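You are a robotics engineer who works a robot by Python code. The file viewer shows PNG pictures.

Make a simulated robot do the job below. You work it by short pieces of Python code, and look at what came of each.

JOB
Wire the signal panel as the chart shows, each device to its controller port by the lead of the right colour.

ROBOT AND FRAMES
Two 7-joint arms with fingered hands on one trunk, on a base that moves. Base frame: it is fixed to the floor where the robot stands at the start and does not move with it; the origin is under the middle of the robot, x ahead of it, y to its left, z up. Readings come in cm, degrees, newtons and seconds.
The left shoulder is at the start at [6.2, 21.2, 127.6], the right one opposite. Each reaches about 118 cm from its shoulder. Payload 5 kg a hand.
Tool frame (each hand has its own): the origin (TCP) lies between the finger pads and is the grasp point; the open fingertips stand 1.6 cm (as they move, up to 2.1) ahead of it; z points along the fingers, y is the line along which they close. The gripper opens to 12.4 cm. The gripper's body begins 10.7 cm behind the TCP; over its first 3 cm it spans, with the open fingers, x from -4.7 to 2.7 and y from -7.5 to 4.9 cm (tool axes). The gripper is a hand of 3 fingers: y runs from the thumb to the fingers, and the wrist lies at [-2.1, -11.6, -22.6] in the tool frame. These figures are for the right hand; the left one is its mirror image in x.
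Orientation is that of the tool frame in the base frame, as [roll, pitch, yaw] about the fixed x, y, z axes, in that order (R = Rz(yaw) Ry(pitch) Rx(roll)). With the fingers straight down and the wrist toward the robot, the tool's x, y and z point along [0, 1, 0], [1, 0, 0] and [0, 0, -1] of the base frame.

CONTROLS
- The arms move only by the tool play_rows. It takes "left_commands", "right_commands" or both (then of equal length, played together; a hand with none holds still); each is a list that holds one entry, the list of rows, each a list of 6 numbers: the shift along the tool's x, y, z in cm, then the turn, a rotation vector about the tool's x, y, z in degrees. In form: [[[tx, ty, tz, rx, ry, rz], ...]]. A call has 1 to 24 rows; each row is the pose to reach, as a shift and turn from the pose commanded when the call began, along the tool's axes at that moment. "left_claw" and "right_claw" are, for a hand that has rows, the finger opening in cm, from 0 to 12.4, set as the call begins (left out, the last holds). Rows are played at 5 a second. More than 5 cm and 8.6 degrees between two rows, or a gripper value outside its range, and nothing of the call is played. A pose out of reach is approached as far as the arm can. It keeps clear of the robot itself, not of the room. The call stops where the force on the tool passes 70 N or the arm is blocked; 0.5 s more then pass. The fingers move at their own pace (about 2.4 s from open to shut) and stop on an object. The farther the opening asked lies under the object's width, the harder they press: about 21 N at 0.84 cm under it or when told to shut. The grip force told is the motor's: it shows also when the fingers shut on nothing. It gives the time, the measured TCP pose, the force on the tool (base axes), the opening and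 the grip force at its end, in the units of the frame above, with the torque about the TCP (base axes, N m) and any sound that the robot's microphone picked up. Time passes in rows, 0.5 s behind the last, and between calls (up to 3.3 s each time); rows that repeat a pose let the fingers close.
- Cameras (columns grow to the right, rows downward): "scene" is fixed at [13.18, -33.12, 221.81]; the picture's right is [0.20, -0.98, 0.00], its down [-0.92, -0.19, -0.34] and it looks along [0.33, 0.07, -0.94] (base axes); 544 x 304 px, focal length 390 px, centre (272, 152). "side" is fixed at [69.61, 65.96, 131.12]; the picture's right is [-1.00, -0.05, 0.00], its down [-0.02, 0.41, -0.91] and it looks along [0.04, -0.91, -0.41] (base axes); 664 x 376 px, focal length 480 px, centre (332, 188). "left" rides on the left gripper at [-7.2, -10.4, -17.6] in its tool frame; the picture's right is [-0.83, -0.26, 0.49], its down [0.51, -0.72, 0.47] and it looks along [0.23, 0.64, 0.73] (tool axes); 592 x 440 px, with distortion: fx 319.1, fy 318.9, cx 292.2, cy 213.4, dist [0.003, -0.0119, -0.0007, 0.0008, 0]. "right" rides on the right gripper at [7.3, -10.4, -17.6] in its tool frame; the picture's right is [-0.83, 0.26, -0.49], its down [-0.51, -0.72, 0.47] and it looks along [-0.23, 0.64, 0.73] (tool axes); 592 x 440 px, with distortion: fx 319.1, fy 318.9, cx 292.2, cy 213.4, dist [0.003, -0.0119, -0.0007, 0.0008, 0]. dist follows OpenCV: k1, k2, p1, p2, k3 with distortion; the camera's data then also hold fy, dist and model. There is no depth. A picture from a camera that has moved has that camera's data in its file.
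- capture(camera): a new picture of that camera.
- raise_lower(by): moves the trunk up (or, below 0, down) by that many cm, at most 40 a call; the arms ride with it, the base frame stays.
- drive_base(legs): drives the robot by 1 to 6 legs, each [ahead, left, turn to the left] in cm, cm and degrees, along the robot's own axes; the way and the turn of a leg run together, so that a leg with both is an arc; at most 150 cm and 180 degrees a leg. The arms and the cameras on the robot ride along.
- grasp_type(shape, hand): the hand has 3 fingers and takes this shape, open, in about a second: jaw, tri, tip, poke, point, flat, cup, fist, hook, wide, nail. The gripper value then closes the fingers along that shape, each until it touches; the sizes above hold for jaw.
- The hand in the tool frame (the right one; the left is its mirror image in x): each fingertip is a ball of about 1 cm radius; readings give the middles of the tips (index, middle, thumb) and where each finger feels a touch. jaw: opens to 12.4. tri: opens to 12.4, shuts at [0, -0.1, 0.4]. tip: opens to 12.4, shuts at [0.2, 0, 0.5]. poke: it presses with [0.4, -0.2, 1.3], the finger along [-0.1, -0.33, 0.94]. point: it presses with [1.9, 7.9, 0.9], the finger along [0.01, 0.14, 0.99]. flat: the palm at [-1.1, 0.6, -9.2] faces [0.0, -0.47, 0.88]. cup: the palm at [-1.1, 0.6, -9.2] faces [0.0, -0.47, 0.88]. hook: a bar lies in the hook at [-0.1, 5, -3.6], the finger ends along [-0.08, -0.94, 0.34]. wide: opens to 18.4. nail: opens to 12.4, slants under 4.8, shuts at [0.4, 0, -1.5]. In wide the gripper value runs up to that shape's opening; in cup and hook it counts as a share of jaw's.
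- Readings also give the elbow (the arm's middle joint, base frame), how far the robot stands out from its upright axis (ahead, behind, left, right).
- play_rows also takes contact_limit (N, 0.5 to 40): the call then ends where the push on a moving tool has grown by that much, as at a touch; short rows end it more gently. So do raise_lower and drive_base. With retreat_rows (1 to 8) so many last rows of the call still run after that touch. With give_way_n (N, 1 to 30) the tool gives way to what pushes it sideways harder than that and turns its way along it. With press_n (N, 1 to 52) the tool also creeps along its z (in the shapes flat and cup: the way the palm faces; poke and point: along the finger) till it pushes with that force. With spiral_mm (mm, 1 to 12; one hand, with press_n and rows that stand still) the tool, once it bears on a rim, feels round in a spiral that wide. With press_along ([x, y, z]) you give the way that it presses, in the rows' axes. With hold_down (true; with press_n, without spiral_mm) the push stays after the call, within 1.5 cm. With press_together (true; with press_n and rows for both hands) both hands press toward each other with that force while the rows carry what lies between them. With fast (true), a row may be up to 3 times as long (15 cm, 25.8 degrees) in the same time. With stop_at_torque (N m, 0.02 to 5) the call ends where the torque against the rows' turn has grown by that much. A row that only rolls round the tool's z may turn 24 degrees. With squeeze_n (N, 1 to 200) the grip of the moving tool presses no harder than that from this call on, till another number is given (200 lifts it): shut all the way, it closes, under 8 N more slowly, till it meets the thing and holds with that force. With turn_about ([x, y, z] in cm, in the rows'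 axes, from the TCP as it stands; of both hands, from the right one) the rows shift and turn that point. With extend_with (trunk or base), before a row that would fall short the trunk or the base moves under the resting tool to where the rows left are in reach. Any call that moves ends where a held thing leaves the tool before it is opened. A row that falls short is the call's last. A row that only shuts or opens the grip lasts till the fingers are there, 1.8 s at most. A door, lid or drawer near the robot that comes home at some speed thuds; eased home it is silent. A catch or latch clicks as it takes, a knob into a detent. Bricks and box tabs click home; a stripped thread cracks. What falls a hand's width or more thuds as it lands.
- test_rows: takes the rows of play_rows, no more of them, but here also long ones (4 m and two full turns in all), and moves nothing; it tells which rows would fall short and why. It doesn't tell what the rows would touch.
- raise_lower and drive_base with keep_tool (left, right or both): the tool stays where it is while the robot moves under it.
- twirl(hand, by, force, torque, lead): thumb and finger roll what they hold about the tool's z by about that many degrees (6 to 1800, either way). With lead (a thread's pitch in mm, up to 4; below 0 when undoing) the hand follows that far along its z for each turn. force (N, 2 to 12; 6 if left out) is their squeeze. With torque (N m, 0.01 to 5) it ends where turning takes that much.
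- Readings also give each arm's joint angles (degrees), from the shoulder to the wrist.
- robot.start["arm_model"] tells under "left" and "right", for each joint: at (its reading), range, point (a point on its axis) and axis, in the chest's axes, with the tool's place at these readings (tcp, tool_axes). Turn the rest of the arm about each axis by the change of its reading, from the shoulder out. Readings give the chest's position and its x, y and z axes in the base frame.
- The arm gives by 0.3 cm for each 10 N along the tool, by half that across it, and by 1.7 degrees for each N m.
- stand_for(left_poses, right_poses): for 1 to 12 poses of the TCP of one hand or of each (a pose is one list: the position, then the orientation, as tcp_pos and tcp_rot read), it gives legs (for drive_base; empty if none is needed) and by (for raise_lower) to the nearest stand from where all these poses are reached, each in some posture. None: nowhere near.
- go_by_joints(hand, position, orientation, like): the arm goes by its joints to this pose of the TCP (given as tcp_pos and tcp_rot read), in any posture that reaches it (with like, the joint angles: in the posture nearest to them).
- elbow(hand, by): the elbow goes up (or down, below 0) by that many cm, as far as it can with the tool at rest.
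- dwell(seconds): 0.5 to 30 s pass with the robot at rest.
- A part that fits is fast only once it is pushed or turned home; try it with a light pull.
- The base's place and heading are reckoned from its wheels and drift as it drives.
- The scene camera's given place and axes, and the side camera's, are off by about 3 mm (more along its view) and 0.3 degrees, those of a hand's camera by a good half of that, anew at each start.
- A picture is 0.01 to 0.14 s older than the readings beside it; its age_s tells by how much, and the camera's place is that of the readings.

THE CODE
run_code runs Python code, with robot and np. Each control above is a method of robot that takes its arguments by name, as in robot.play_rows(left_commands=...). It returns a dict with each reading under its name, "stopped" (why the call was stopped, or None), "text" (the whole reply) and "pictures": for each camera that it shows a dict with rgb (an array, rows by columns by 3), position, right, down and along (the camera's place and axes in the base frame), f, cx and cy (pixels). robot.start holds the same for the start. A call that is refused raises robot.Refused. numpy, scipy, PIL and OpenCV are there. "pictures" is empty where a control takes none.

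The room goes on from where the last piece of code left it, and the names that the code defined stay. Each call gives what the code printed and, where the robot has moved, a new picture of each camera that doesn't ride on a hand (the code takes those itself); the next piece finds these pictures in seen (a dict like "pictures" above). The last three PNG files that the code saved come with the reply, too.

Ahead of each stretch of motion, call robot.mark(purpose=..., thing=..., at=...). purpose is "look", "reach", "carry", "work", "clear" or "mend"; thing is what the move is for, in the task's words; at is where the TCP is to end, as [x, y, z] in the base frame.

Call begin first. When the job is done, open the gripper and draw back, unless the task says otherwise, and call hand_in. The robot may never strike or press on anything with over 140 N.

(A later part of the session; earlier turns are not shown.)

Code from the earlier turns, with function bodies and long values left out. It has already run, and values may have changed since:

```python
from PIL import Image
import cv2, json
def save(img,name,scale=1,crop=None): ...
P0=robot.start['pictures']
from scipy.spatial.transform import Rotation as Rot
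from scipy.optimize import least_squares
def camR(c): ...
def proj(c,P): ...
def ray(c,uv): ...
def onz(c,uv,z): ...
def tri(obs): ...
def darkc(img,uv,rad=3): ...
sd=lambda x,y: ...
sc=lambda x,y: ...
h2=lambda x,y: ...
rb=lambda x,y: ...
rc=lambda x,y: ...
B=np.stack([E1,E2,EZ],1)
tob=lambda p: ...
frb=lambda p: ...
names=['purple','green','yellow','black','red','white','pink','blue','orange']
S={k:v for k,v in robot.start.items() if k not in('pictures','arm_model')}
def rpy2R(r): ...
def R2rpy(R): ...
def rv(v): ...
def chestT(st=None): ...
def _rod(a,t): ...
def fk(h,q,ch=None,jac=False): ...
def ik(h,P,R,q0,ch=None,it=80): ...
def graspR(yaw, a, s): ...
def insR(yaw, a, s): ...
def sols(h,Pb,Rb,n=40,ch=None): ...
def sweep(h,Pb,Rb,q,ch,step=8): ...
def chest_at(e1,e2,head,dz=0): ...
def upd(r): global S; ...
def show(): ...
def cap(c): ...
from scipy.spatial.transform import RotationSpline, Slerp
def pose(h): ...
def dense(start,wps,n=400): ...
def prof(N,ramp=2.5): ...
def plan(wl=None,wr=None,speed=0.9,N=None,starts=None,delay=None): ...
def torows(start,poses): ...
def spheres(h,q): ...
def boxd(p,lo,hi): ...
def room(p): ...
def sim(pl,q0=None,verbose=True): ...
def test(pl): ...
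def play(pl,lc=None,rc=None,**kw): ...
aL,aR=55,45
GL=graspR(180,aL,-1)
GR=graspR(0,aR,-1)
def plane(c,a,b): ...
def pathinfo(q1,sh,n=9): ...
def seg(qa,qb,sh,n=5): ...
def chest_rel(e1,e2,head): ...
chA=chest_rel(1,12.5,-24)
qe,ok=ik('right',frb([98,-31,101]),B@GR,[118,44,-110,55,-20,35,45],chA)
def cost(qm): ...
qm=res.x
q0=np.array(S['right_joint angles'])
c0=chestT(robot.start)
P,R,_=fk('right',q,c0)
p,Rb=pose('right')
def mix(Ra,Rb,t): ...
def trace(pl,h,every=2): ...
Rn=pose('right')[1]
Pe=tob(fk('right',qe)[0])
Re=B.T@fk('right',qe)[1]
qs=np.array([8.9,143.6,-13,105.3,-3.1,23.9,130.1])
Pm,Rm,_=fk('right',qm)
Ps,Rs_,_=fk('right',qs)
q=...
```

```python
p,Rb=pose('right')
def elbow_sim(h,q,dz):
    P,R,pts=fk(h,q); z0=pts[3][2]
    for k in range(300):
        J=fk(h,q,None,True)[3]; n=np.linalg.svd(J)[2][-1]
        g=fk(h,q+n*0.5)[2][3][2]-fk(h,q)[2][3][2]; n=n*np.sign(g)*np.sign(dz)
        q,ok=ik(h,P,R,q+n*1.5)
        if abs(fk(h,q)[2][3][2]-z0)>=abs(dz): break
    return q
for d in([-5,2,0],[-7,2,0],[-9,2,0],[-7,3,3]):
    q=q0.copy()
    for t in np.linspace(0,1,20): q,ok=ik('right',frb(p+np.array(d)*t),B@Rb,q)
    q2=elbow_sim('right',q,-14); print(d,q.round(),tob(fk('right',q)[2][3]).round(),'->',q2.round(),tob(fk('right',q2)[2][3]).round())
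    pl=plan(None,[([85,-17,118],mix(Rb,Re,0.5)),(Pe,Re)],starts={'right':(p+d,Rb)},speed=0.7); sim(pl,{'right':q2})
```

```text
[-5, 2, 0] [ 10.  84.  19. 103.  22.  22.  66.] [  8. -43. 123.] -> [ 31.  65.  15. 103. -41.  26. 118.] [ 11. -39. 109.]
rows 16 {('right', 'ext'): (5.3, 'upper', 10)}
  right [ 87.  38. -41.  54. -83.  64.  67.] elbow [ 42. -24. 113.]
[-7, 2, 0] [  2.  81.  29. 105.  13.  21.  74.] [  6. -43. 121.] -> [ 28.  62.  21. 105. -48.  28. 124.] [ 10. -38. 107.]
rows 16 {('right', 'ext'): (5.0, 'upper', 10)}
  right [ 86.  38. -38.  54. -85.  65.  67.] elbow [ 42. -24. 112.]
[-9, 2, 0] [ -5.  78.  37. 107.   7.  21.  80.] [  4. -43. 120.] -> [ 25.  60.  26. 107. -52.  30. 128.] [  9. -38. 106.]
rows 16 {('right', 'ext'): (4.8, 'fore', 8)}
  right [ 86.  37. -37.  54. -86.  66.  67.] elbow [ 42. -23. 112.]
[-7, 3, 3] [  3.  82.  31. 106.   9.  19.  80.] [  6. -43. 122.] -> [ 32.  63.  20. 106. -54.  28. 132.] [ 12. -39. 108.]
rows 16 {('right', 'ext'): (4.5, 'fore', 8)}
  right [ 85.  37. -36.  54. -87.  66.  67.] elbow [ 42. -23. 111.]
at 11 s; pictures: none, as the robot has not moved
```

```python
robot.mark(purpose='mend',thing='right arm posture, for the orange lead',at=[float(x) for x in frb(p+[-7,2,0])])
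pl=plan(None,[(p+[-7,2,0],Rb)],speed=0.5); play(pl); show()
if S['right_joint angles'][1]<87:
    r=upd(robot.elbow(hand='right',by=-11)); print(r['stopped']); show()
pl=plan(None,[([85,-17,118],mix(Rb,Re,0.5)),(Pe,Re)],speed=0.7); sim(pl); trace(pl,'right'); test(pl)
```

```text
STOP None ["right joints allow a turn about the tool's z of: [230.0, -290.0]"]
left tcp [ 73.52  22.1  118.34] q [ 105.   26.  -63.  107.   52. -104.   67.] elbow [ 52.  63. 123.] wrist [ 62.  25. 141.] F [-0.49 -0.39  0.2 ] w 11.92 g 0.2
right tcp [ 70.62 -25.39 130.12] q [  3.  81.  29. 105.  12.  21.  75.] elbow [  6. -43. 121.] wrist [ 50. -40. 128.] F [-0.76  0.04  0.3 ] w 11.91 g 0.0
None
left tcp [ 73.53  22.09 118.35] q [ 105.   26.  -63.  107.   52. -104.   67.] elbow [ 52.  64. 123.] wrist [ 62.  25. 141.] F [-0.3  -0.64  0.2 ] w 11.92 g 0.1
right tcp [ 70.63 -25.37 130.15] q [ 25.  67.  20. 105. -37.  25. 116.] elbow [  9. -40. 110.] wrist [ 50. -40. 128.] F [0.16 1.02 0.2 ] w 11.91 g 0.1
rows 16 {('right', 'ext'): (5.6, 'upper', 10)}
  right [ 88.  39. -43.  54. -81.  63.  67.] elbow [ 42. -24. 113.]
    0 [ 71. -25. 130.] [ 28.  67.  17. 104. -37.  26. 115.] [ 10. -40. 110.] 
    2 [ 75. -22. 127.] [ 40.  68.   4. 100. -40.  31. 109.] [ 14. -40. 111.] 
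    4 [ 79. -20. 124.] [ 54.  65. -10.  95. -47.  37. 104.] [ 19. -39. 111.] 
    6 [ 83. -18. 120.] [ 64.  61. -20.  88. -56.  45. 100.] [ 24. -37. 111.] 
    8 [ 87. -16. 116.] [ 72.  56. -27.  81. -63.  51.  93.] [ 29. -34. 111.] 
    10 [ 91. -15. 111.] [ 78.  50. -32.  74. -70.  57.  86.] [ 33. -32. 111.] 
    12 [ 96. -14. 106.] [ 83.  45. -38.  64. -76.  61.  77.] [ 38. -28. 112.] 
    14 [ 99. -14. 102.] [ 87.  40. -42.  55. -81.  63.  68.] [ 41. -25. 113.] 
    15 [100. -14. 101.] [ 88.  39. -43.  54. -82.  63.  67.] [ 42. -24. 113.] 
every row is in reach
at 15 s; pictures: scene, side
```

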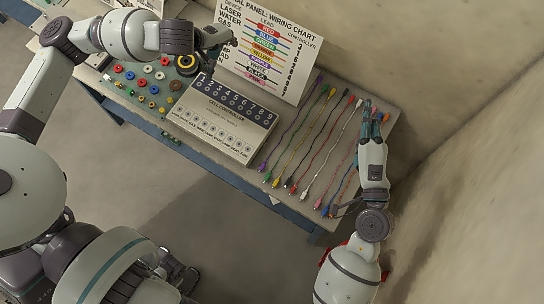

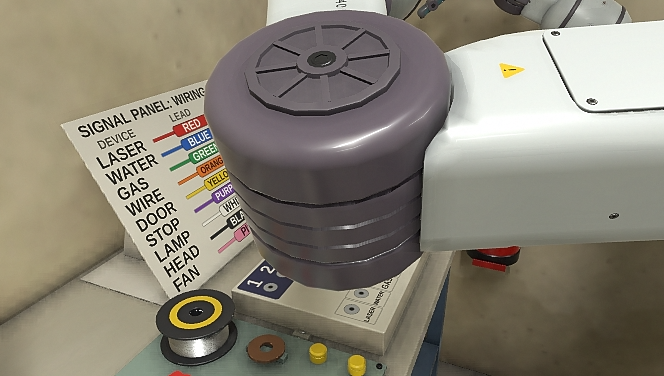

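```python
C=lambda i:np.array([72.9,37.0-3.77*(i-1),90.05]); D=lambda i:np.array([60.5,37.0-3.77*(i-1),90.05])
Ssave=dict(S)
S['chest position']=chA[0]; S['chest axes']=chA[1].T
def st_of(qs): 
    o={}
    for h in qs:
        P,R,_=fk(h,qs[h]); o[h]=(tob(P),B.T@R)
    return o
def run(qs,wl,wr,name,**k):
    print('--',name); pl=plan(wl,wr,starts=st_of(qs),**k); return sim(pl,qs)
IL=insR(-90,aL,-1); IR=insR(0,aR,-1)
for dzr,dzl in((12,10),):
    qs={'left':np.array(Ssave['left_joint angles'],float),'right':elbow_sim('right',np.array([88,39,-43,54,-81,63,67.]),dzr)}
    print(st_of(qs)['left'][0],st_of(qs)['right'][0],tob(fk('right',qs['right'])[2][3]))
    Rl=st_of(qs)['left'][1]
    qs=run(qs,[([62,-16,104],mix(Rl,GL,.7)),([57.5,-30,93],GL)],[([99,-30,95],GR)],'hover')
    qs['left']=elbow_sim('left',qs['left'],dzl)
    qs=run(qs,[([57.5,-31,87.3],GL)],[([99.5,-31,87.3],GR)],'grasp')
    qs=run(qs,[([60,-27,97],GL),([62,5,112],mix(GL,IL,.5)),([66,45,112],IL)],[([96,-30,97],GR),([88,-12,112],mix(GR,IR,.4)),([73,25,112],IR)],'carry')
    qs=run(qs,[([66,50,108],IL)],[(C(2)+[0,0,5],IR)],'c2')
    qs=run(qs,[(D(4)+[3,3,8],IL),(D(4)+[0,0,2],IL)],[(C(2)+[0,-8,12],IR),([85,-5,108],mix(GR,IR,.5)),([98,-28,95],GR)],'d4')
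    qs=run(qs,[(D(4)+[-3,-5,12],IL),([58,-10,104],mix(GL,IL,.4)),([56.5,-28,93],GL)],None,'back')
S.clear(); S.update(Ssave)
```

```text
[ 73.5    5.79 118.47] [ 98.15 -30.98 101.88] [ 39.7  -42.75 125.25]
-- hover
rows 15 {('right', 'wall'): (4.8, 'fore', 0)}
  left [ 84. -10. -63.  58.  93. -78. -18.] elbow [ 49.  19. 106.]
  right [105.  42. -95.  49. -35.  45.  50.] elbow [ 41. -41. 122.]
-- grasp
rows 2 {('right', 'bench'): (5.2, 'hand', 1), ('right', 'ext'): (5.1, 'fore', 1)}
  left [ 96.  -9. -92.  52. 124. -61. -28.] elbow [ 52.  19. 113.]
  right [ 99.  37. -91.  39. -32.  47.  41.] elbow [ 43. -38. 117.]
-- carry
rows 22 {('right', 'wall'): (2.5, 'upper', 5), ('right', 'ext'): (5.6, 'fore', 0)}
  left [122.  94. -99. 129.  97. -27. -77.] elbow [ 12.  81. 127.]
  right [ 150.   17. -136.  111.   19.  -18.  171.] elbow [ 44. -23. 153.]
-- c2
rows 7 {}
  left [ 121.   97. -103.  124.  110.  -25.  -95.] elbow [  9.  81. 126.]
  right [ 129.    9. -132.  102.    9.  -30.  172.] elbow [ 52. -17. 138.]
-- d4
rows 21 {('left', 'box'): (5.0, 'hand', 20), ('right', 'wall'): (4.4, 'upper', 15)}
  left [ 90.  72. -98. 137.   0. -30.   5.] elbow [ 28.  77. 120.]
  right [107.  44. -98.  55. -34.  41.  52.] elbow [ 40. -42. 123.]
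-- back
row 2 left ik short
row 3 left ik short
row 4 left ik short
rows 18 {}
  left [ 80.  -9. -57.  64.  86. -82. -16.] elbow [ 48.  20. 103.]
at 15 s; pictures: none, as the robot has not moved
```

```python
def mark(purpose,thing,p): robot.mark(purpose=purpose,thing=thing,at=[round(float(x),1) for x in frb(p)])
_play=play
def play(pl,lc=None,rc=None,**kw):
    N=len(next(iter(pl.values()))); st={h:pose(h) for h in pl}; nch=-(-N//24); sz=-(-N//nch)
    for a in range(0,N,sz):
        args={h+'_commands':[torows(st[h],pl[h][a:a+sz])] for h in pl}
        if a==0:
            if lc is not None: args['left_claw']=lc
            if rc is not None: args['right_claw']=rc
        r=upd(robot.play_rows(**args,**kw))
        extra=[l for l in r['text'].split('\n') if 'joints allow' not in l and not any(l.startswith(k) for k in ('time_s','left_','right_','trunk travel','robot x','stands out','chest '))]
        if r['stopped'] or extra: print('NOTE',r['stopped'],extra)
        if r['stopped']: break
        st={h:pl[h][min(a+sz,N)-1] for h in pl}
    return r
mark('reach','orange lead, far plug',[98,-31,101])
pl=plan(None,[([85,-17,118],mix(Rb,Re,0.5)),(Pe,Re)],speed=0.85); play(pl,rc=2.2); show()
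r=upd(robot.elbow(hand='right',by=10)); show()
x,y,hd=S['robot x, y, heading']; d=frb([1,12.5,0])-np.array([x,y,0]); d=rv([0,0,-(hd-1.1)])@d; print(d,-24-hd)
print(S['right_fingertips'])
PR=cap('right'); save(PR['rgb'],'a.png',2)
```

```text
left tcp [ 73.49  22.09 118.37] q [ 105.   26.  -63.  107.   52. -104.   67.] elbow [ 52.  64. 122.] wrist [ 62.  25. 141.] F [ 0.17 -0.47 -0.6 ] w 11.92 g 0.1
right tcp [ 99.47 -13.7  101.26] q [ 88.  39. -43.  54. -81.  63.  67.] elbow [ 42. -25. 113.] wrist [ 86. -26. 119.] F [-0.42  0.27  0.4 ] w 2.2 g 0.0
left tcp [ 73.53  22.09 118.38] q [ 106.   26.  -63.  107.   52. -104.   67.] elbow [ 52.  64. 123.] wrist [ 62.  25. 141.] F [-0.47 -0.17 -0.6 ] w 11.92 g 0.0
right tcp [ 99.48 -13.73 101.26] q [106.  46. -86.  54. -47.  48.  59.] elbow [ 41. -28. 122.] wrist [ 85. -26. 119.] F [ 0.16 -0.15  0.7 ] w 2.21 g 0.1
[  0.98 -13.58   0.  ] -2.3000000000000007
[[0.16, 1.95, 0.53], [-1.33, -0.42, -5.55], [-0.03, -2.22, 0.49]]
at 20 s; pictures: scene, side, a.png
```

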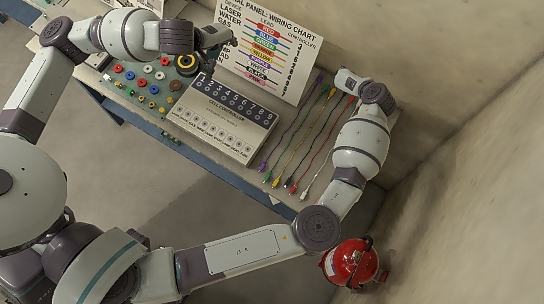

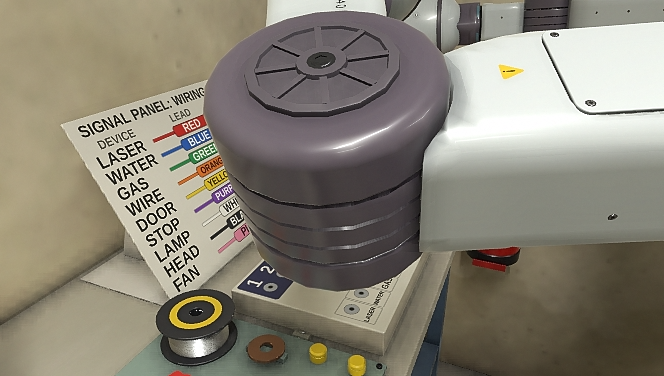

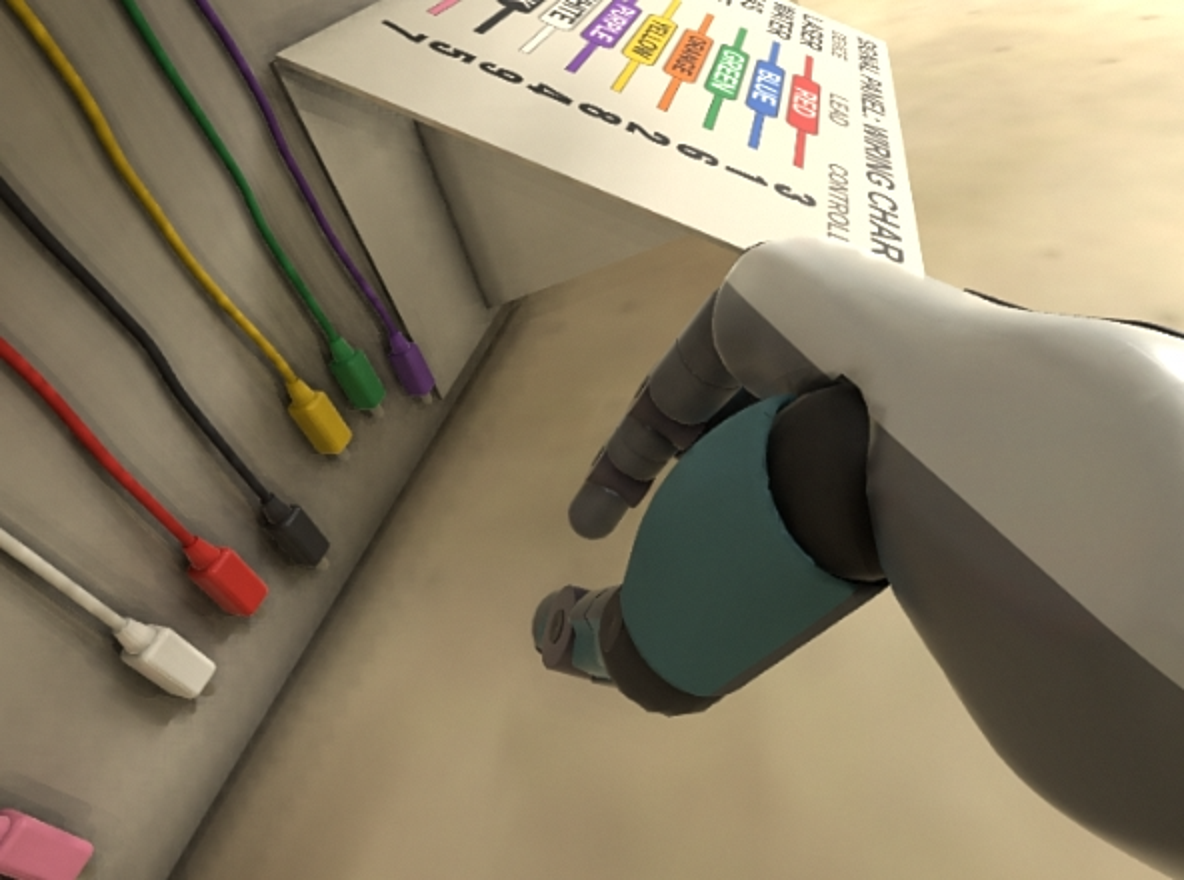

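```python
r=upd(robot.drive_base(legs=[[0.9,-13.4,-2.2]])); print(r['stopped'],S['robot x, y, heading'],tob(list(S['robot x, y, heading'][:2])+[0])); show()
L1=cap('left');R1=cap('right'); save(L1['rgb'],'a.png',2); save(R1['rgb'],'b.png',2)
```

```text
None [5.23, 11.03, -24.1] [ 1.12 12.16  0.  ]
left tcp [ 73.54   5.42 118.3 ] q [ 105.   26.  -63.  107.   52. -104.   67.] elbow [ 54.  48. 122.] wrist [ 62.   8. 141.] F [ 0.22  1.15 -0.7 ] w 11.92 g 0.1
right tcp [ 98.   -31.19 101.07] q [106.  46. -86.  54. -47.  48.  59.] elbow [ 39. -43. 122.] wrist [ 84. -43. 119.] F [ 0.02  0.54 -1.  ] w 2.21 g 0.0
at 22 s; pictures: scene, side, a.png, b.png
```

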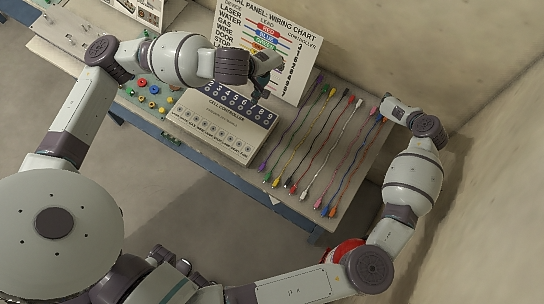

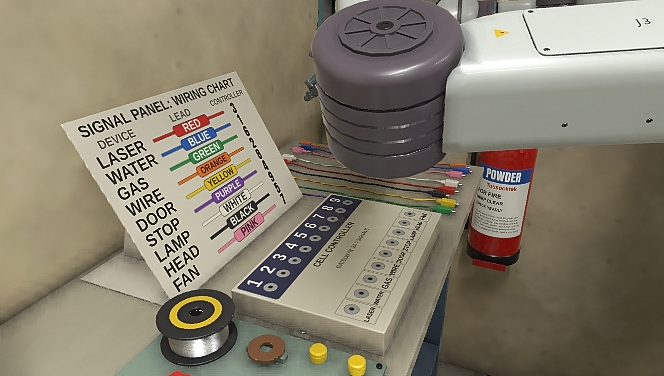

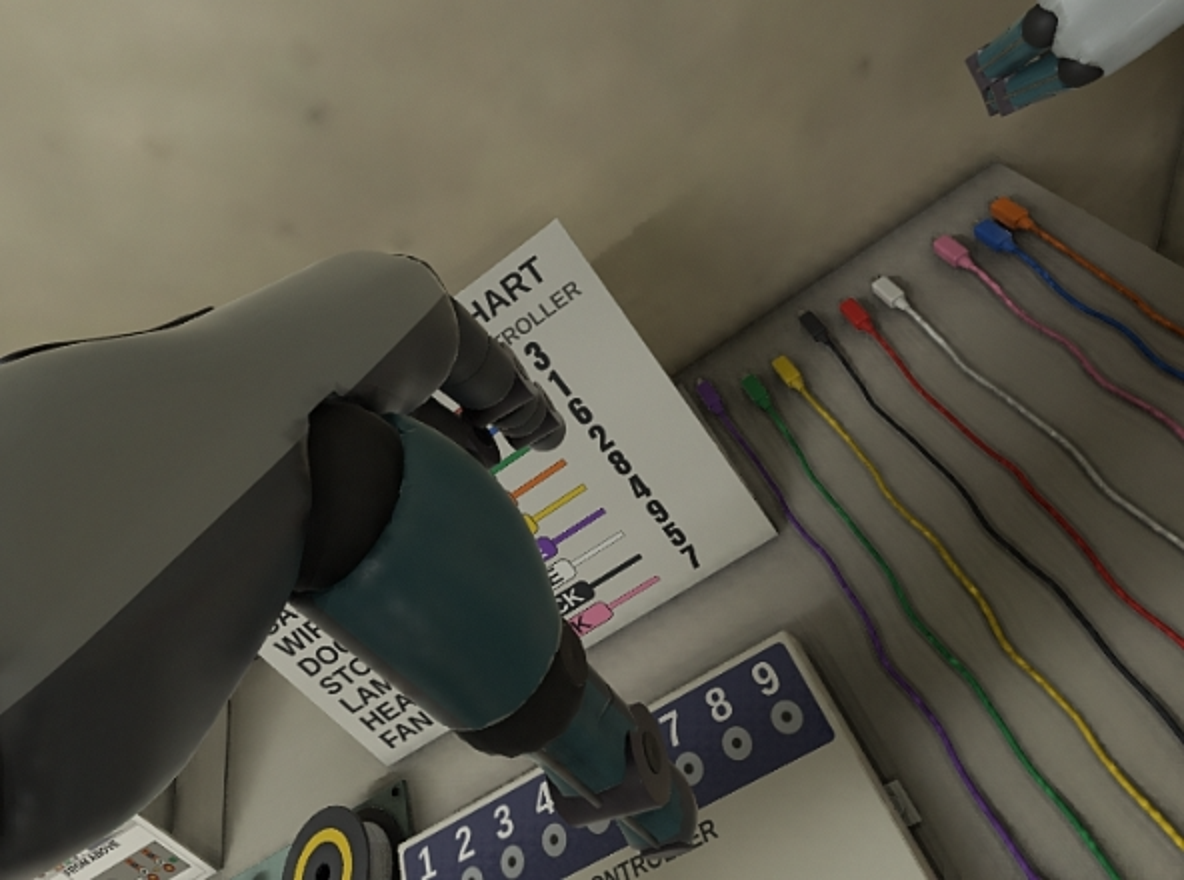

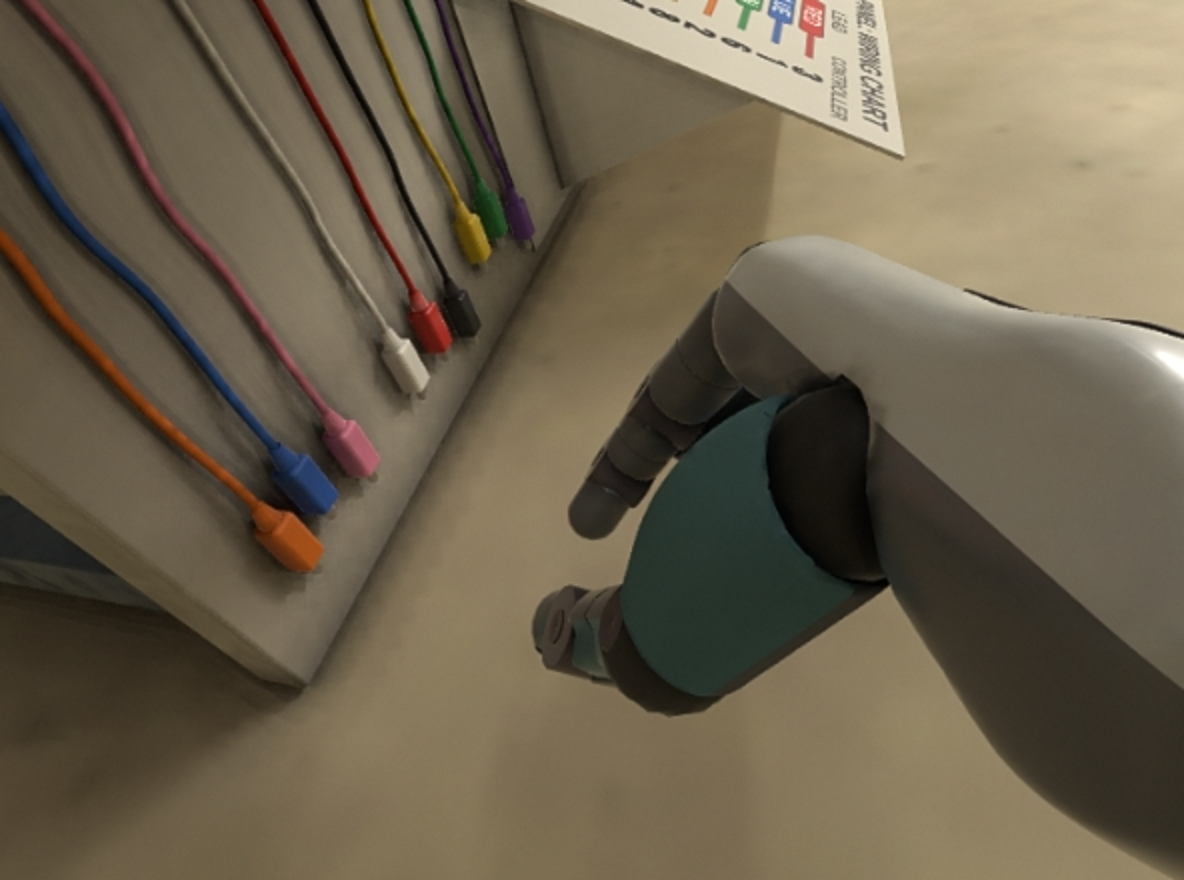

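```python
def camb(c):
    d=dict(c); d['position']=tob(c['position'])
    for k in('right','down','along'): d[k]=tob(c[k])
    return d
for i,uv in((3,(512,861)),(4,(553,839)),(8,(737,742)),(9,(787,717))):
    u=darkc(L1['rgb'],h2(*uv),3); print(i,u*2,tob(onz(L1,u,90.05))-C(i))
for n,a,b in zip(names,[(710,396),(757,391),(789,371),(816,326),(855,313),(889,292),(952,252),(995,235),(1011,214)],[(519,219),(491,215),(472,239),(462,312),(432,329),(407,365),(353,449),(305,485),(289,541)]):
    p,r=tri([(L1,h2(*a)),(R1,h2(*b))]); print(n,tob(p),r)
save(R1['rgb'],'a.png',8,(100,190,220,310))
```

```text
3 [512.13 861.98] [ 0.08 -0.09  0.  ]
4 [554.18 839.74] [ 0.07 -0.12  0.  ]
8 [736.77 743.15] [ 0.02 -0.18  0.  ]
9 [786.67 716.9 ] [-0.01 -0.2   0.  ]
purple [101.35  -0.89  86.51] [-0.28 -0.5  -0.34 -0.28]
green [98.87 -4.68 86.55] [-0.54 -0.91 -0.58 -0.48]
yellow [98.74 -8.02 86.55] [-0.43 -0.74 -0.45 -0.37]
black [101.3  -12.45  86.64] [-0.45 -0.82 -0.48 -0.39]
red [100.1  -15.7   86.54] [-0.39 -0.69 -0.39 -0.32]
white [100.   -19.04  86.55] [-0.47 -0.84 -0.45 -0.37]
pink [100.12 -25.18  86.43] [-0.87 -1.58 -0.77 -0.62]
blue [ 98.99 -28.42  86.41] [-0.6  -1.07 -0.48 -0.39]
orange [100.06 -30.73  86.33] [-0.77 -1.41 -0.62 -0.51]
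at 22 s; pictures: a.png
```

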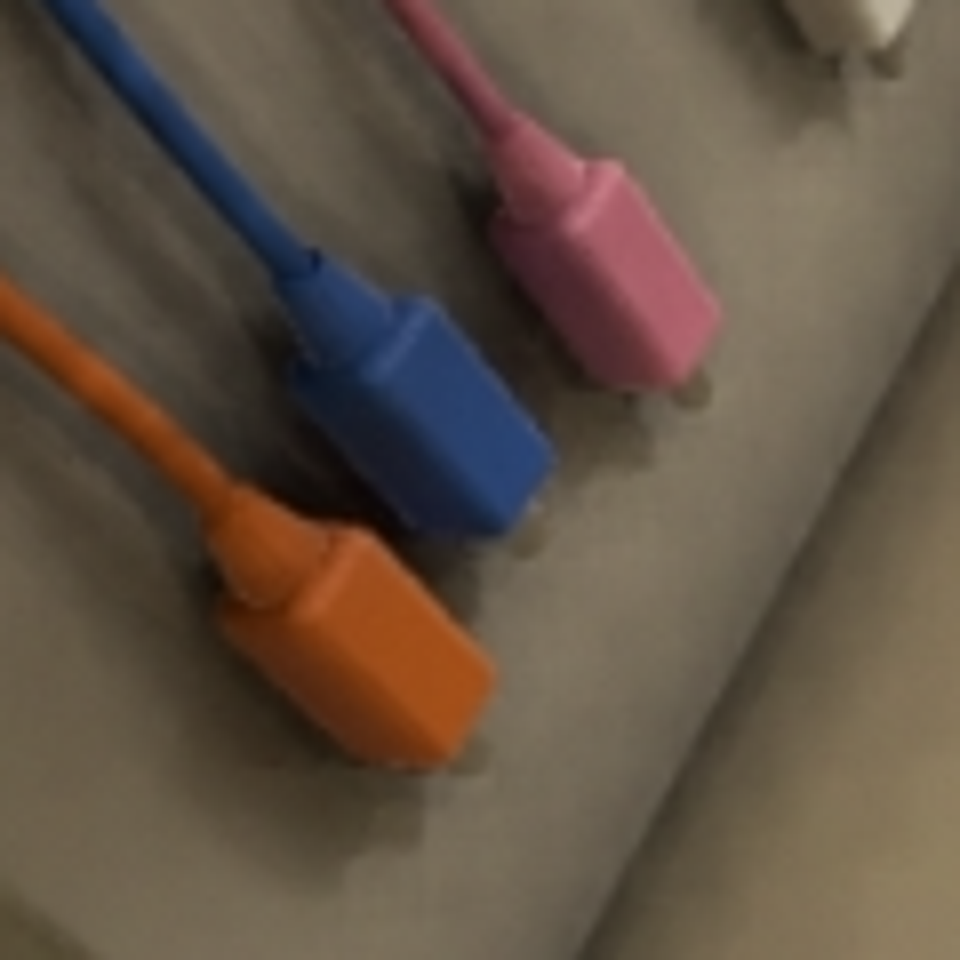

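```python
from scipy.ndimage import map_coordinates
from scipy.spatial import ConvexHull
PD=dict(L=2.9,W=1.3,r=0.12,pin=1.1,sr=1.1)
_dirs=np.array([[np.cos(a)*np.cos(b),np.sin(a)*np.cos(b),np.sin(b)] for a in np.radians([0,45,90]) for b in np.radians([0,45,90])])
_sg=np.array([[a,b,c] for a in(-1,1) for b in(-1,1) for c in(-1,1)])
def boxpts(L,W,r): return (_sg[:,None,:]*(np.array([L/2-r,W/2-r,W/2-r])+r*_dirs)[None]).reshape(-1,3)
def ring(x,r,n=12): a=np.arange(n)*2*np.pi/n; return np.stack([np.full(n,x),r*np.cos(a),r*np.sin(a)],1)
def conepts(L): return np.r_[ring(-L/2,0.5),ring(-L/2-PD['sr'],0.3)]
def pinpts(L): return np.r_[ring(L/2,0.2),ring(L/2+PD['pin']-0.1,0.2),[[L/2+PD['pin'],0,0]]]
def hull2(uv): return uv[ConvexHull(uv).vertices]
def inpoly(poly,pts,m=0): 
    pl_=poly.astype(np.float32).reshape(-1,1,2); return np.array([cv2.pointPolygonTest(pl_,(float(x),float(y)),True)>-m for x,y in pts])
def samp(img,pts): return np.stack([map_coordinates(img[...,k].astype(float),[pts[...,1]-.5,pts[...,0]-.5],order=1,mode='nearest') for k in range(3)],-1)
def edges(c,p,R,L,W,rad=4,occ=None):
    H=hull2(proj(c,p+boxpts(L,W,PD['r'])@R.T)); cone=hull2(proj(c,p+conepts(L)@R.T)); pin=hull2(proj(c,p+pinpts(L)@R.T))
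    pts=[];ns=[]; cen=H.mean(0)
    for a,b in zip(H,np.roll(H,-1,0)):
        l=np.linalg.norm(b-a)
        if l<3: continue
        n=np.array([b[1]-a[1],a[0]-b[0]])/l; n*=np.sign(n@(a-cen))
        for t in np.arange(0.7,l-0.5,1.0): pts.append(a+(b-a)*t/l); ns.append(n)
    pts=np.array(pts);ns=np.array(ns); k=~inpoly(cone,pts,1.5)&~inpoly(pin,pts,1.0)
    for o in(occ or []): k&=~inpoly(o,pts,1.5)
    h,w=c['rgb'].shape[:2]; k&=(pts[:,0]>3)&(pts[:,1]>3)&(pts[:,0]<w-3)&(pts[:,1]<h-3)
    pts,ns=pts[k],ns[k]; ts=np.arange(-rad,rad+.01,.25)
    if not len(pts): return np.zeros((0,2)),np.zeros((0,2))
    pr=samp(c['rgb'],pts[:,None,:]+ts[None,:,None]*ns[:,None,:]); lum=pr.mean(2,keepdims=True); pr=(pr-lum)+lum*c.get('lw',0.35)
    g=np.linalg.norm(pr[:,4:]-pr[:,:-4],axis=2); tm=ts[2:-2]; out=[];on=[]
    for P_,n,gg in zip(pts,ns,g):
        i=gg.argmax()
        if gg[i]<5 or i==0 or i==len(gg)-1: continue
        ww=np.clip(gg-0.6*gg[i],0,None)*(abs(tm-tm[i])<1.5); out.append(P_+n*(ww@tm)/ww.sum()); on.append(n)
    return np.array(out).reshape(-1,2),np.array(on).reshape(-1,2)
def Rplug(yaw,pitch=0,roll=0): return rv([0,0,yaw])@rv([0,pitch,0])@rv([roll,0,0])
def fitplug(cams,model,x0,sig,occs=None,rads=(5,3,2.5,2.5)):
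    # model(x)->(p,R,L,W); cams in the same frame
    x=np.array(x0,float); x0=x.copy(); sig=np.array(sig,float)
    for rad in rads:
        p,R,L,W=model(x); E=[edges(c,p,R,L,W,rad,(occs or {}).get(i)) for i,c in enumerate(cams)]
        def res(x):
            p,R,L,W=model(x); P3=p+boxpts(L,W,PD['r'])@R.T; o=[]
            for c,(e,n) in zip(cams,E):
                if len(e): o.append(((proj(c,P3)@n.T).max(0)-(e*n).sum(1))/0.6)
            return np.concatenate(o+[(x-x0)/sig])
        s=least_squares(res,x,loss='soft_l1',x_scale=np.minimum(sig,1)); x=s.x
    return x,np.sqrt(np.median((s.fun[:-len(x)]*.6)**2)),E
def overlay(c,plugs,E=None,size=70,scale=8,pts=None,center=None):
    cen=proj(c,plugs[0][0] if center is None else center)[0]; x0,y0=int(cen[0]-size/2),int(cen[1]-size/2)
    im=np.array(Image.fromarray(c['rgb']).crop((x0,y0,x0+size,y0+size)).resize((size*scale,)*2,Image.BICUBIC))
    f=lambda uv:((uv-[x0,y0])*scale).round().astype(np.int32)
    for p,R in plugs:
        for P3 in(boxpts(PD['L'],PD['W'],PD['r']),conepts(PD['L']),pinpts(PD['L'])): cv2.polylines(im,[f(hull2(proj(c,p+P3@R.T)))],True,(0,255,255),1)
    if E is not None:
        for e in f(E[0]): cv2.circle(im,tuple(int(v) for v in e),1,(255,255,255),-1)
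    if pts is not None:
        for e in f(proj(c,pts)): cv2.drawMarker(im,tuple(int(v) for v in e),(0,255,0),cv2.MARKER_CROSS,10,1)
    return im
cL1,cR1=camb(L1),camb(R1); ims=[]
for n,p0 in(('orange',[100.06,-30.73,86.45]),('blue',[98.99,-28.42,86.45]),('pink',[100.12,-25.18,86.45])):
    x,rms,E=fitplug([cR1],lambda x:(np.array([x[0],x[1],86.5]),Rplug(x[2]),x[3],x[4]),p0[:2]+[0,2.9,1.3],[1,1,20,.5,.3]); print(n,x,rms)
    ims.append(overlay(cR1,[(np.array([x[0],x[1],86.5]),Rplug(x[2]))],E[0],60,7))
save(np.hstack(ims),'a.png')
Rl=pose('left')[1]
pl=plan([([63,-15,106],mix(Rl,GL,.7)),([57.5,-30,95],GL)],[([99,-30.5,94],GR)]); sim(pl); trace(pl,'left',3); test(pl)
```

```text
orange [100.09 -30.78  -0.52   2.84   1.34] 0.08017463582417757
blue [ 99.03 -28.41  -0.73   2.84   1.35] 0.09772633257269803
pink [100.14 -25.23  -3.39   2.89   1.32] 0.17612560899667073
rows 15 {('right', 'wall'): (4.6, 'fore', 0), 'arms': (4.7, 'hand', 'fore', 14)}
  left [ 85. -10. -62.  60.  93. -79. -16.] elbow [ 49.  19. 106.]
  right [100.  42. -84.  49. -45.  47.  53.] elbow [ 41. -41. 119.]
    0 [ 73.   5. 118.] [ 105.   26.  -62.  107.   53. -102.   66.] [ 54.  48. 122.] 
    3 [ 70.  -0. 115.] [100.  24. -59. 106.  62. -92.  53.] [ 54.  47. 118.] 
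    6 [ 66.  -8. 111.] [ 94.  19. -58. 100.  72. -83.  36.] [ 54.  43. 114.] 
    9 [ 62. -17. 105.] [ 89.   9. -59.  88.  83. -78.  14.] [ 53.  35. 109.] 
    12 [ 59. -27.  97.] [ 85.  -5. -61.  68.  90. -78.  -9.] [ 51.  23. 106.] 
    14 [ 58. -30.  95.] [ 85. -10. -61.  60.  92. -79. -16.] [ 49.  19. 106.] 
every row is in reach
at 22 s; pictures: scene, side, a.png
```

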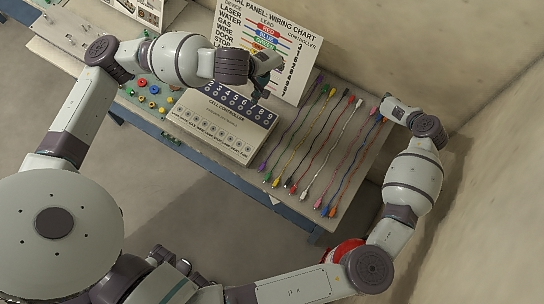

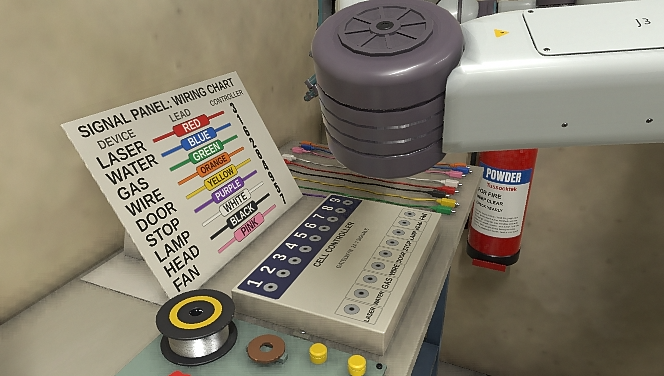

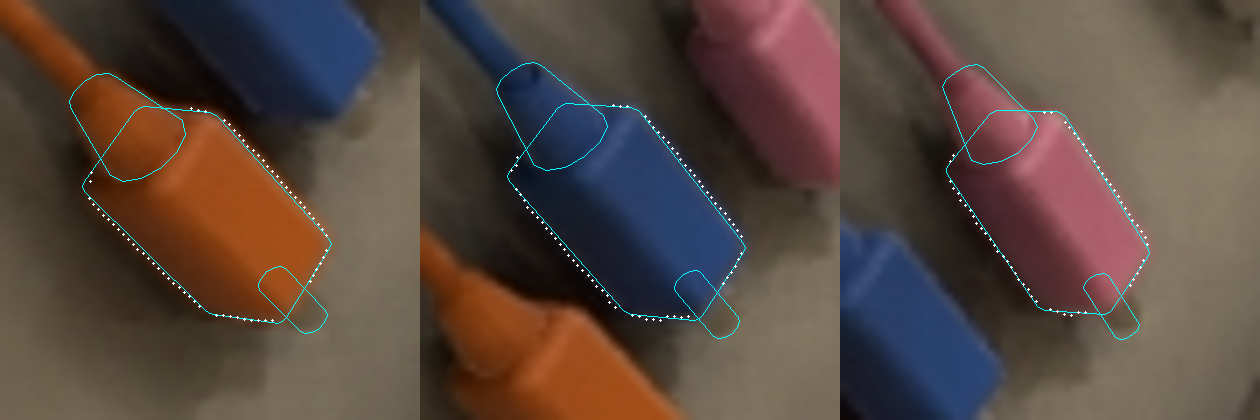

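```python
PD.update(L=2.84,W=1.32)
mark('reach','orange lead, both plugs',[57.5,-30,95])
play(pl,lc=2.2); show(); print(S['left_fingertips'],S['chest position'])
L2=cap('left');R2=cap('right'); save(L2['rgb'],'a.png',2); save(R2['rgb'],'b.png',2)
```

```text
left tcp [ 57.52 -29.84  94.9 ] q [ 91.  -7. -72.  60. 104. -72. -17.] elbow [ 52.  21. 110.] wrist [ 72. -18. 112.] F [-0.98 -1.1   0.7 ] w 2.11 g 0.1
right tcp [ 98.93 -30.57  94.25] q [100.  42. -84.  48. -45.  48.  53.] elbow [ 41. -41. 119.] wrist [ 84. -42. 112.] F [ 0.03  0.22 -0.1 ] w 2.21 g 0.1
[[-0.25, 2.09, 0.69], [1.31, -0.48, -5.73], [0.0, -2.21, 0.31]] [9.17, 9.53, 128.42]
at 26 s; pictures: scene, side, a.png, b.png
```

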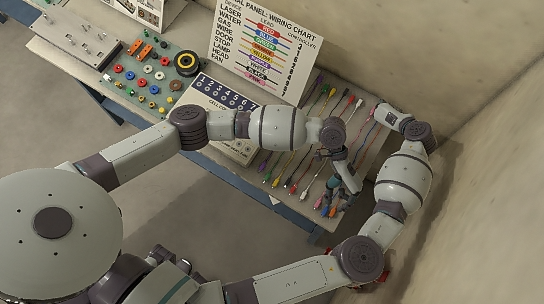

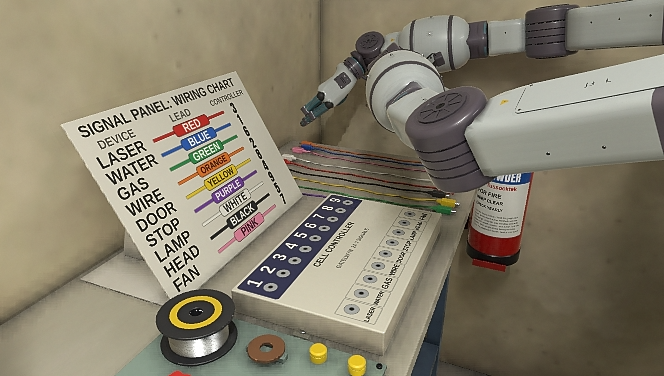

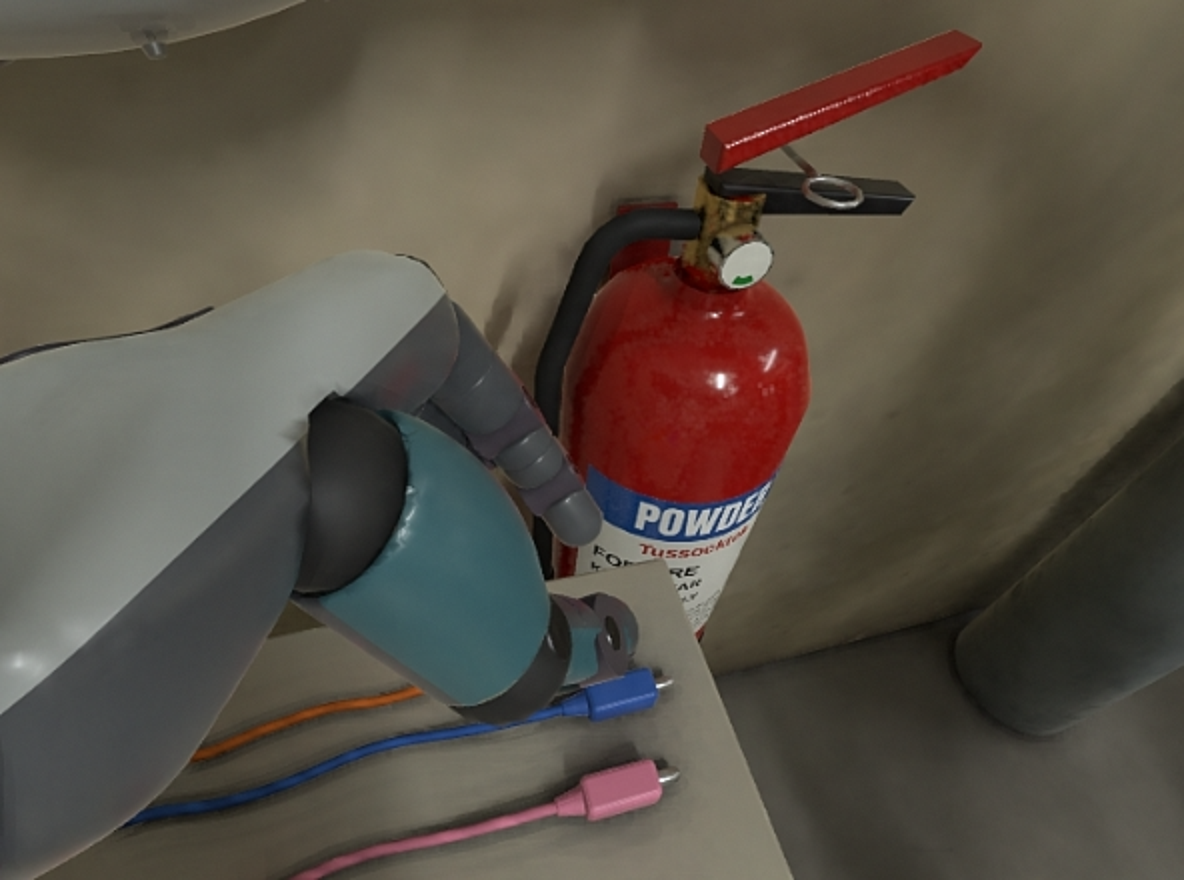

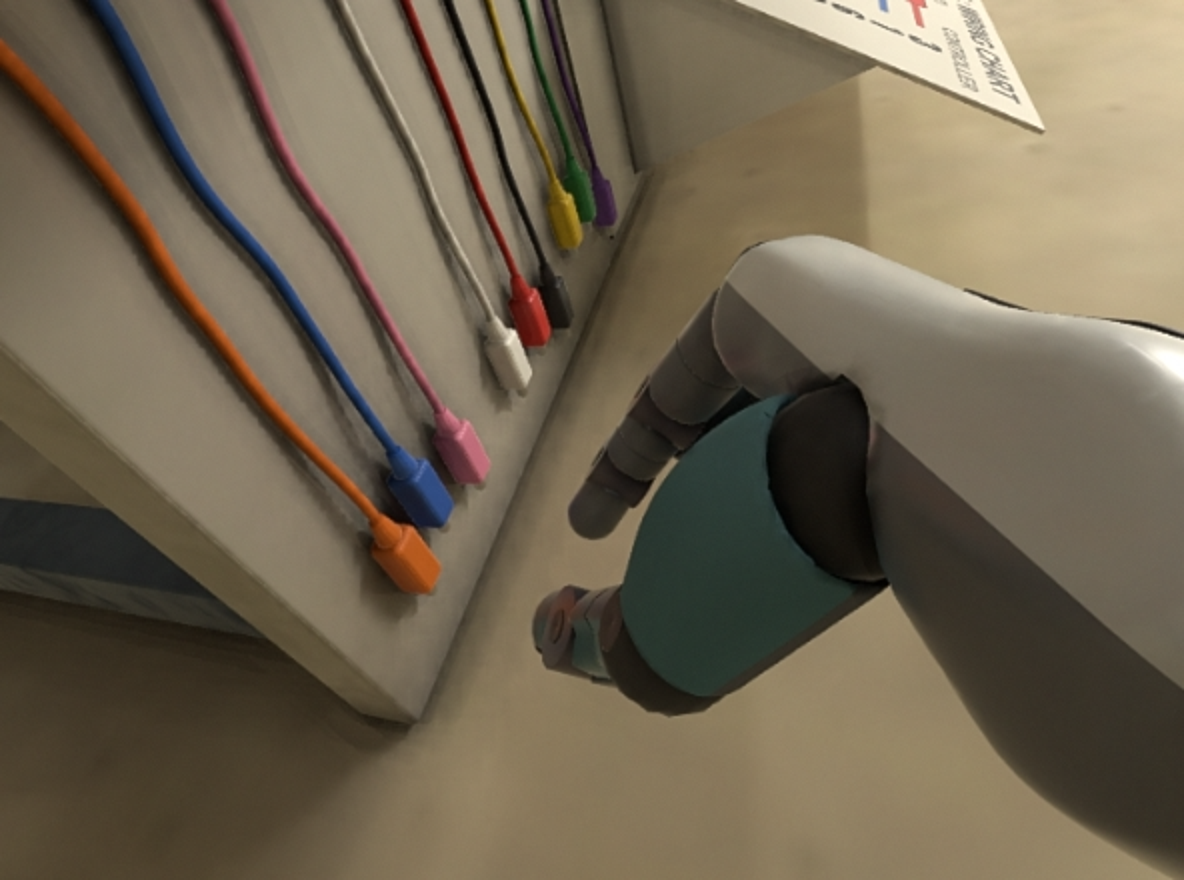

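```python
cL2,cR2,cR0=camb(L2),camb(R2),camb(P0['right'])
print('post',onz(cL2,h2(1020,690),0))
lying=lambda x:(np.array(x[:3]),Rplug(x[3]),PD['L'],PD['W'])
ims=[]
for n,p0 in(('orange',[100.09,-30.78,86.5]),('blue',[99.03,-28.41,86.5]),('pink',[100.14,-25.23,86.5]),('red',[100.1,-15.7,86.5])):
    for cams in([cR1,cR2],[cR1,cR2,cL1]):
        x,rms,E=fitplug(cams,lying,p0+[0],[1,1,1,20]); print(n,len(cams),x,round(rms,2))
for n,p0 in(('blue',[56.2,-28.4,86.5]),('pink',[57.0,-25,86.5])):
    x,rms,E=fitplug([cL2],lying,p0+[180],[1,1,.001,20]); print('near L2',n,x,round(rms,2)); ims.append(overlay(cL2,[lying(x)[:2]],E[0],70,6))
for n,p0 in(('blue',[56.1,-28.3,86.5]),('pink',[56.9,-24.8,86.5]),('orange',[57.1,-30.7,86.5])):
    x,rms,E=fitplug([cR0],lying,p0+[180],[1,1,.001,20]); print('near R0',n,x,round(rms,2))
ims.append(overlay(cR0,[lying(x)[:2]],E[0],70,6))
save(np.hstack(ims),'a.png')
def tips(h):
    p,R=pose(h); return p+np.array(S[h+'_fingertips'])@R.T
def tipview(c,h,size=110,scale=6):
    T=tips(h); cen=(T[0]+T[2])/2; im=overlay(c,[],None,size,scale,center=cen); c0=proj(c,cen)[0]; o=np.array([int(c0[0]-size/2),int(c0[1]-size/2)])
    sph=np.array([[np.cos(a)*np.cos(b),np.sin(a)*np.cos(b),np.sin(b)] for a in np.arange(0,6.28,.2) for b in np.arange(-1.5,1.6,.2)])
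    for t,r in((T[0],.92),(T[2],1.0)): cv2.polylines(im,[((hull2(proj(c,t+sph*r))-o)*scale).round().astype(np.int32)],True,(255,255,0),1)
    return im
save(np.hstack([tipview(cL2,'left'),tipview(cR2,'right')]),'b.png'); print(S['left_fingertips'],S['right_fingertips'],tips('left'),tips('right'))
```

```text
post [-35.8  -38.23   0.  ]
orange 2 [100.17 -30.72  86.37   2.08] 0.31
orange 3 [100.37 -30.62  86.2    2.92] 0.36
blue 2 [ 99.12 -28.33  86.37   3.6 ] 0.49
blue 3 [ 99.1  -28.33  86.37   4.19] 0.57
pink 2 [100.2  -25.15  86.38   0.92] 0.19
pink 3 [100.2  -25.13  86.36  -1.89] 0.12
red 2 [100.27 -15.44  86.35   6.76] 0.48
red 3 [100.06 -15.64  86.49   0.67] 0.25
near L2 blue [ 55.92 -28.08  86.5  180.57] 0.36
near L2 pink [ 57.  -24.7  86.5 179.9] 0.13
near R0 blue [ 55.8  -28.23  86.5  180.06] 0.08
near R0 pink [ 56.89 -24.81  86.5  180.19] 0.06
near R0 orange [ 56.84 -30.77  86.5  181.85] 0.14
[[-0.25, 2.09, 0.69], [1.31, -0.48, -5.73], [0.0, -2.21, 0.31]] [[0.16, 1.95, 0.53], [-1.33, -0.42, -5.55], [-0.03, -2.22, 0.49]] [[ 56.9  -31.93  94.48]
 [ 61.89 -29.39  98.84]
 [ 57.35 -27.63  94.65]] [[ 99.2  -28.62  93.77]
 [ 95.95 -30.99  99.12]
 [ 99.29 -32.79  93.92]]
at 26 s; pictures: a.png, b.png
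```

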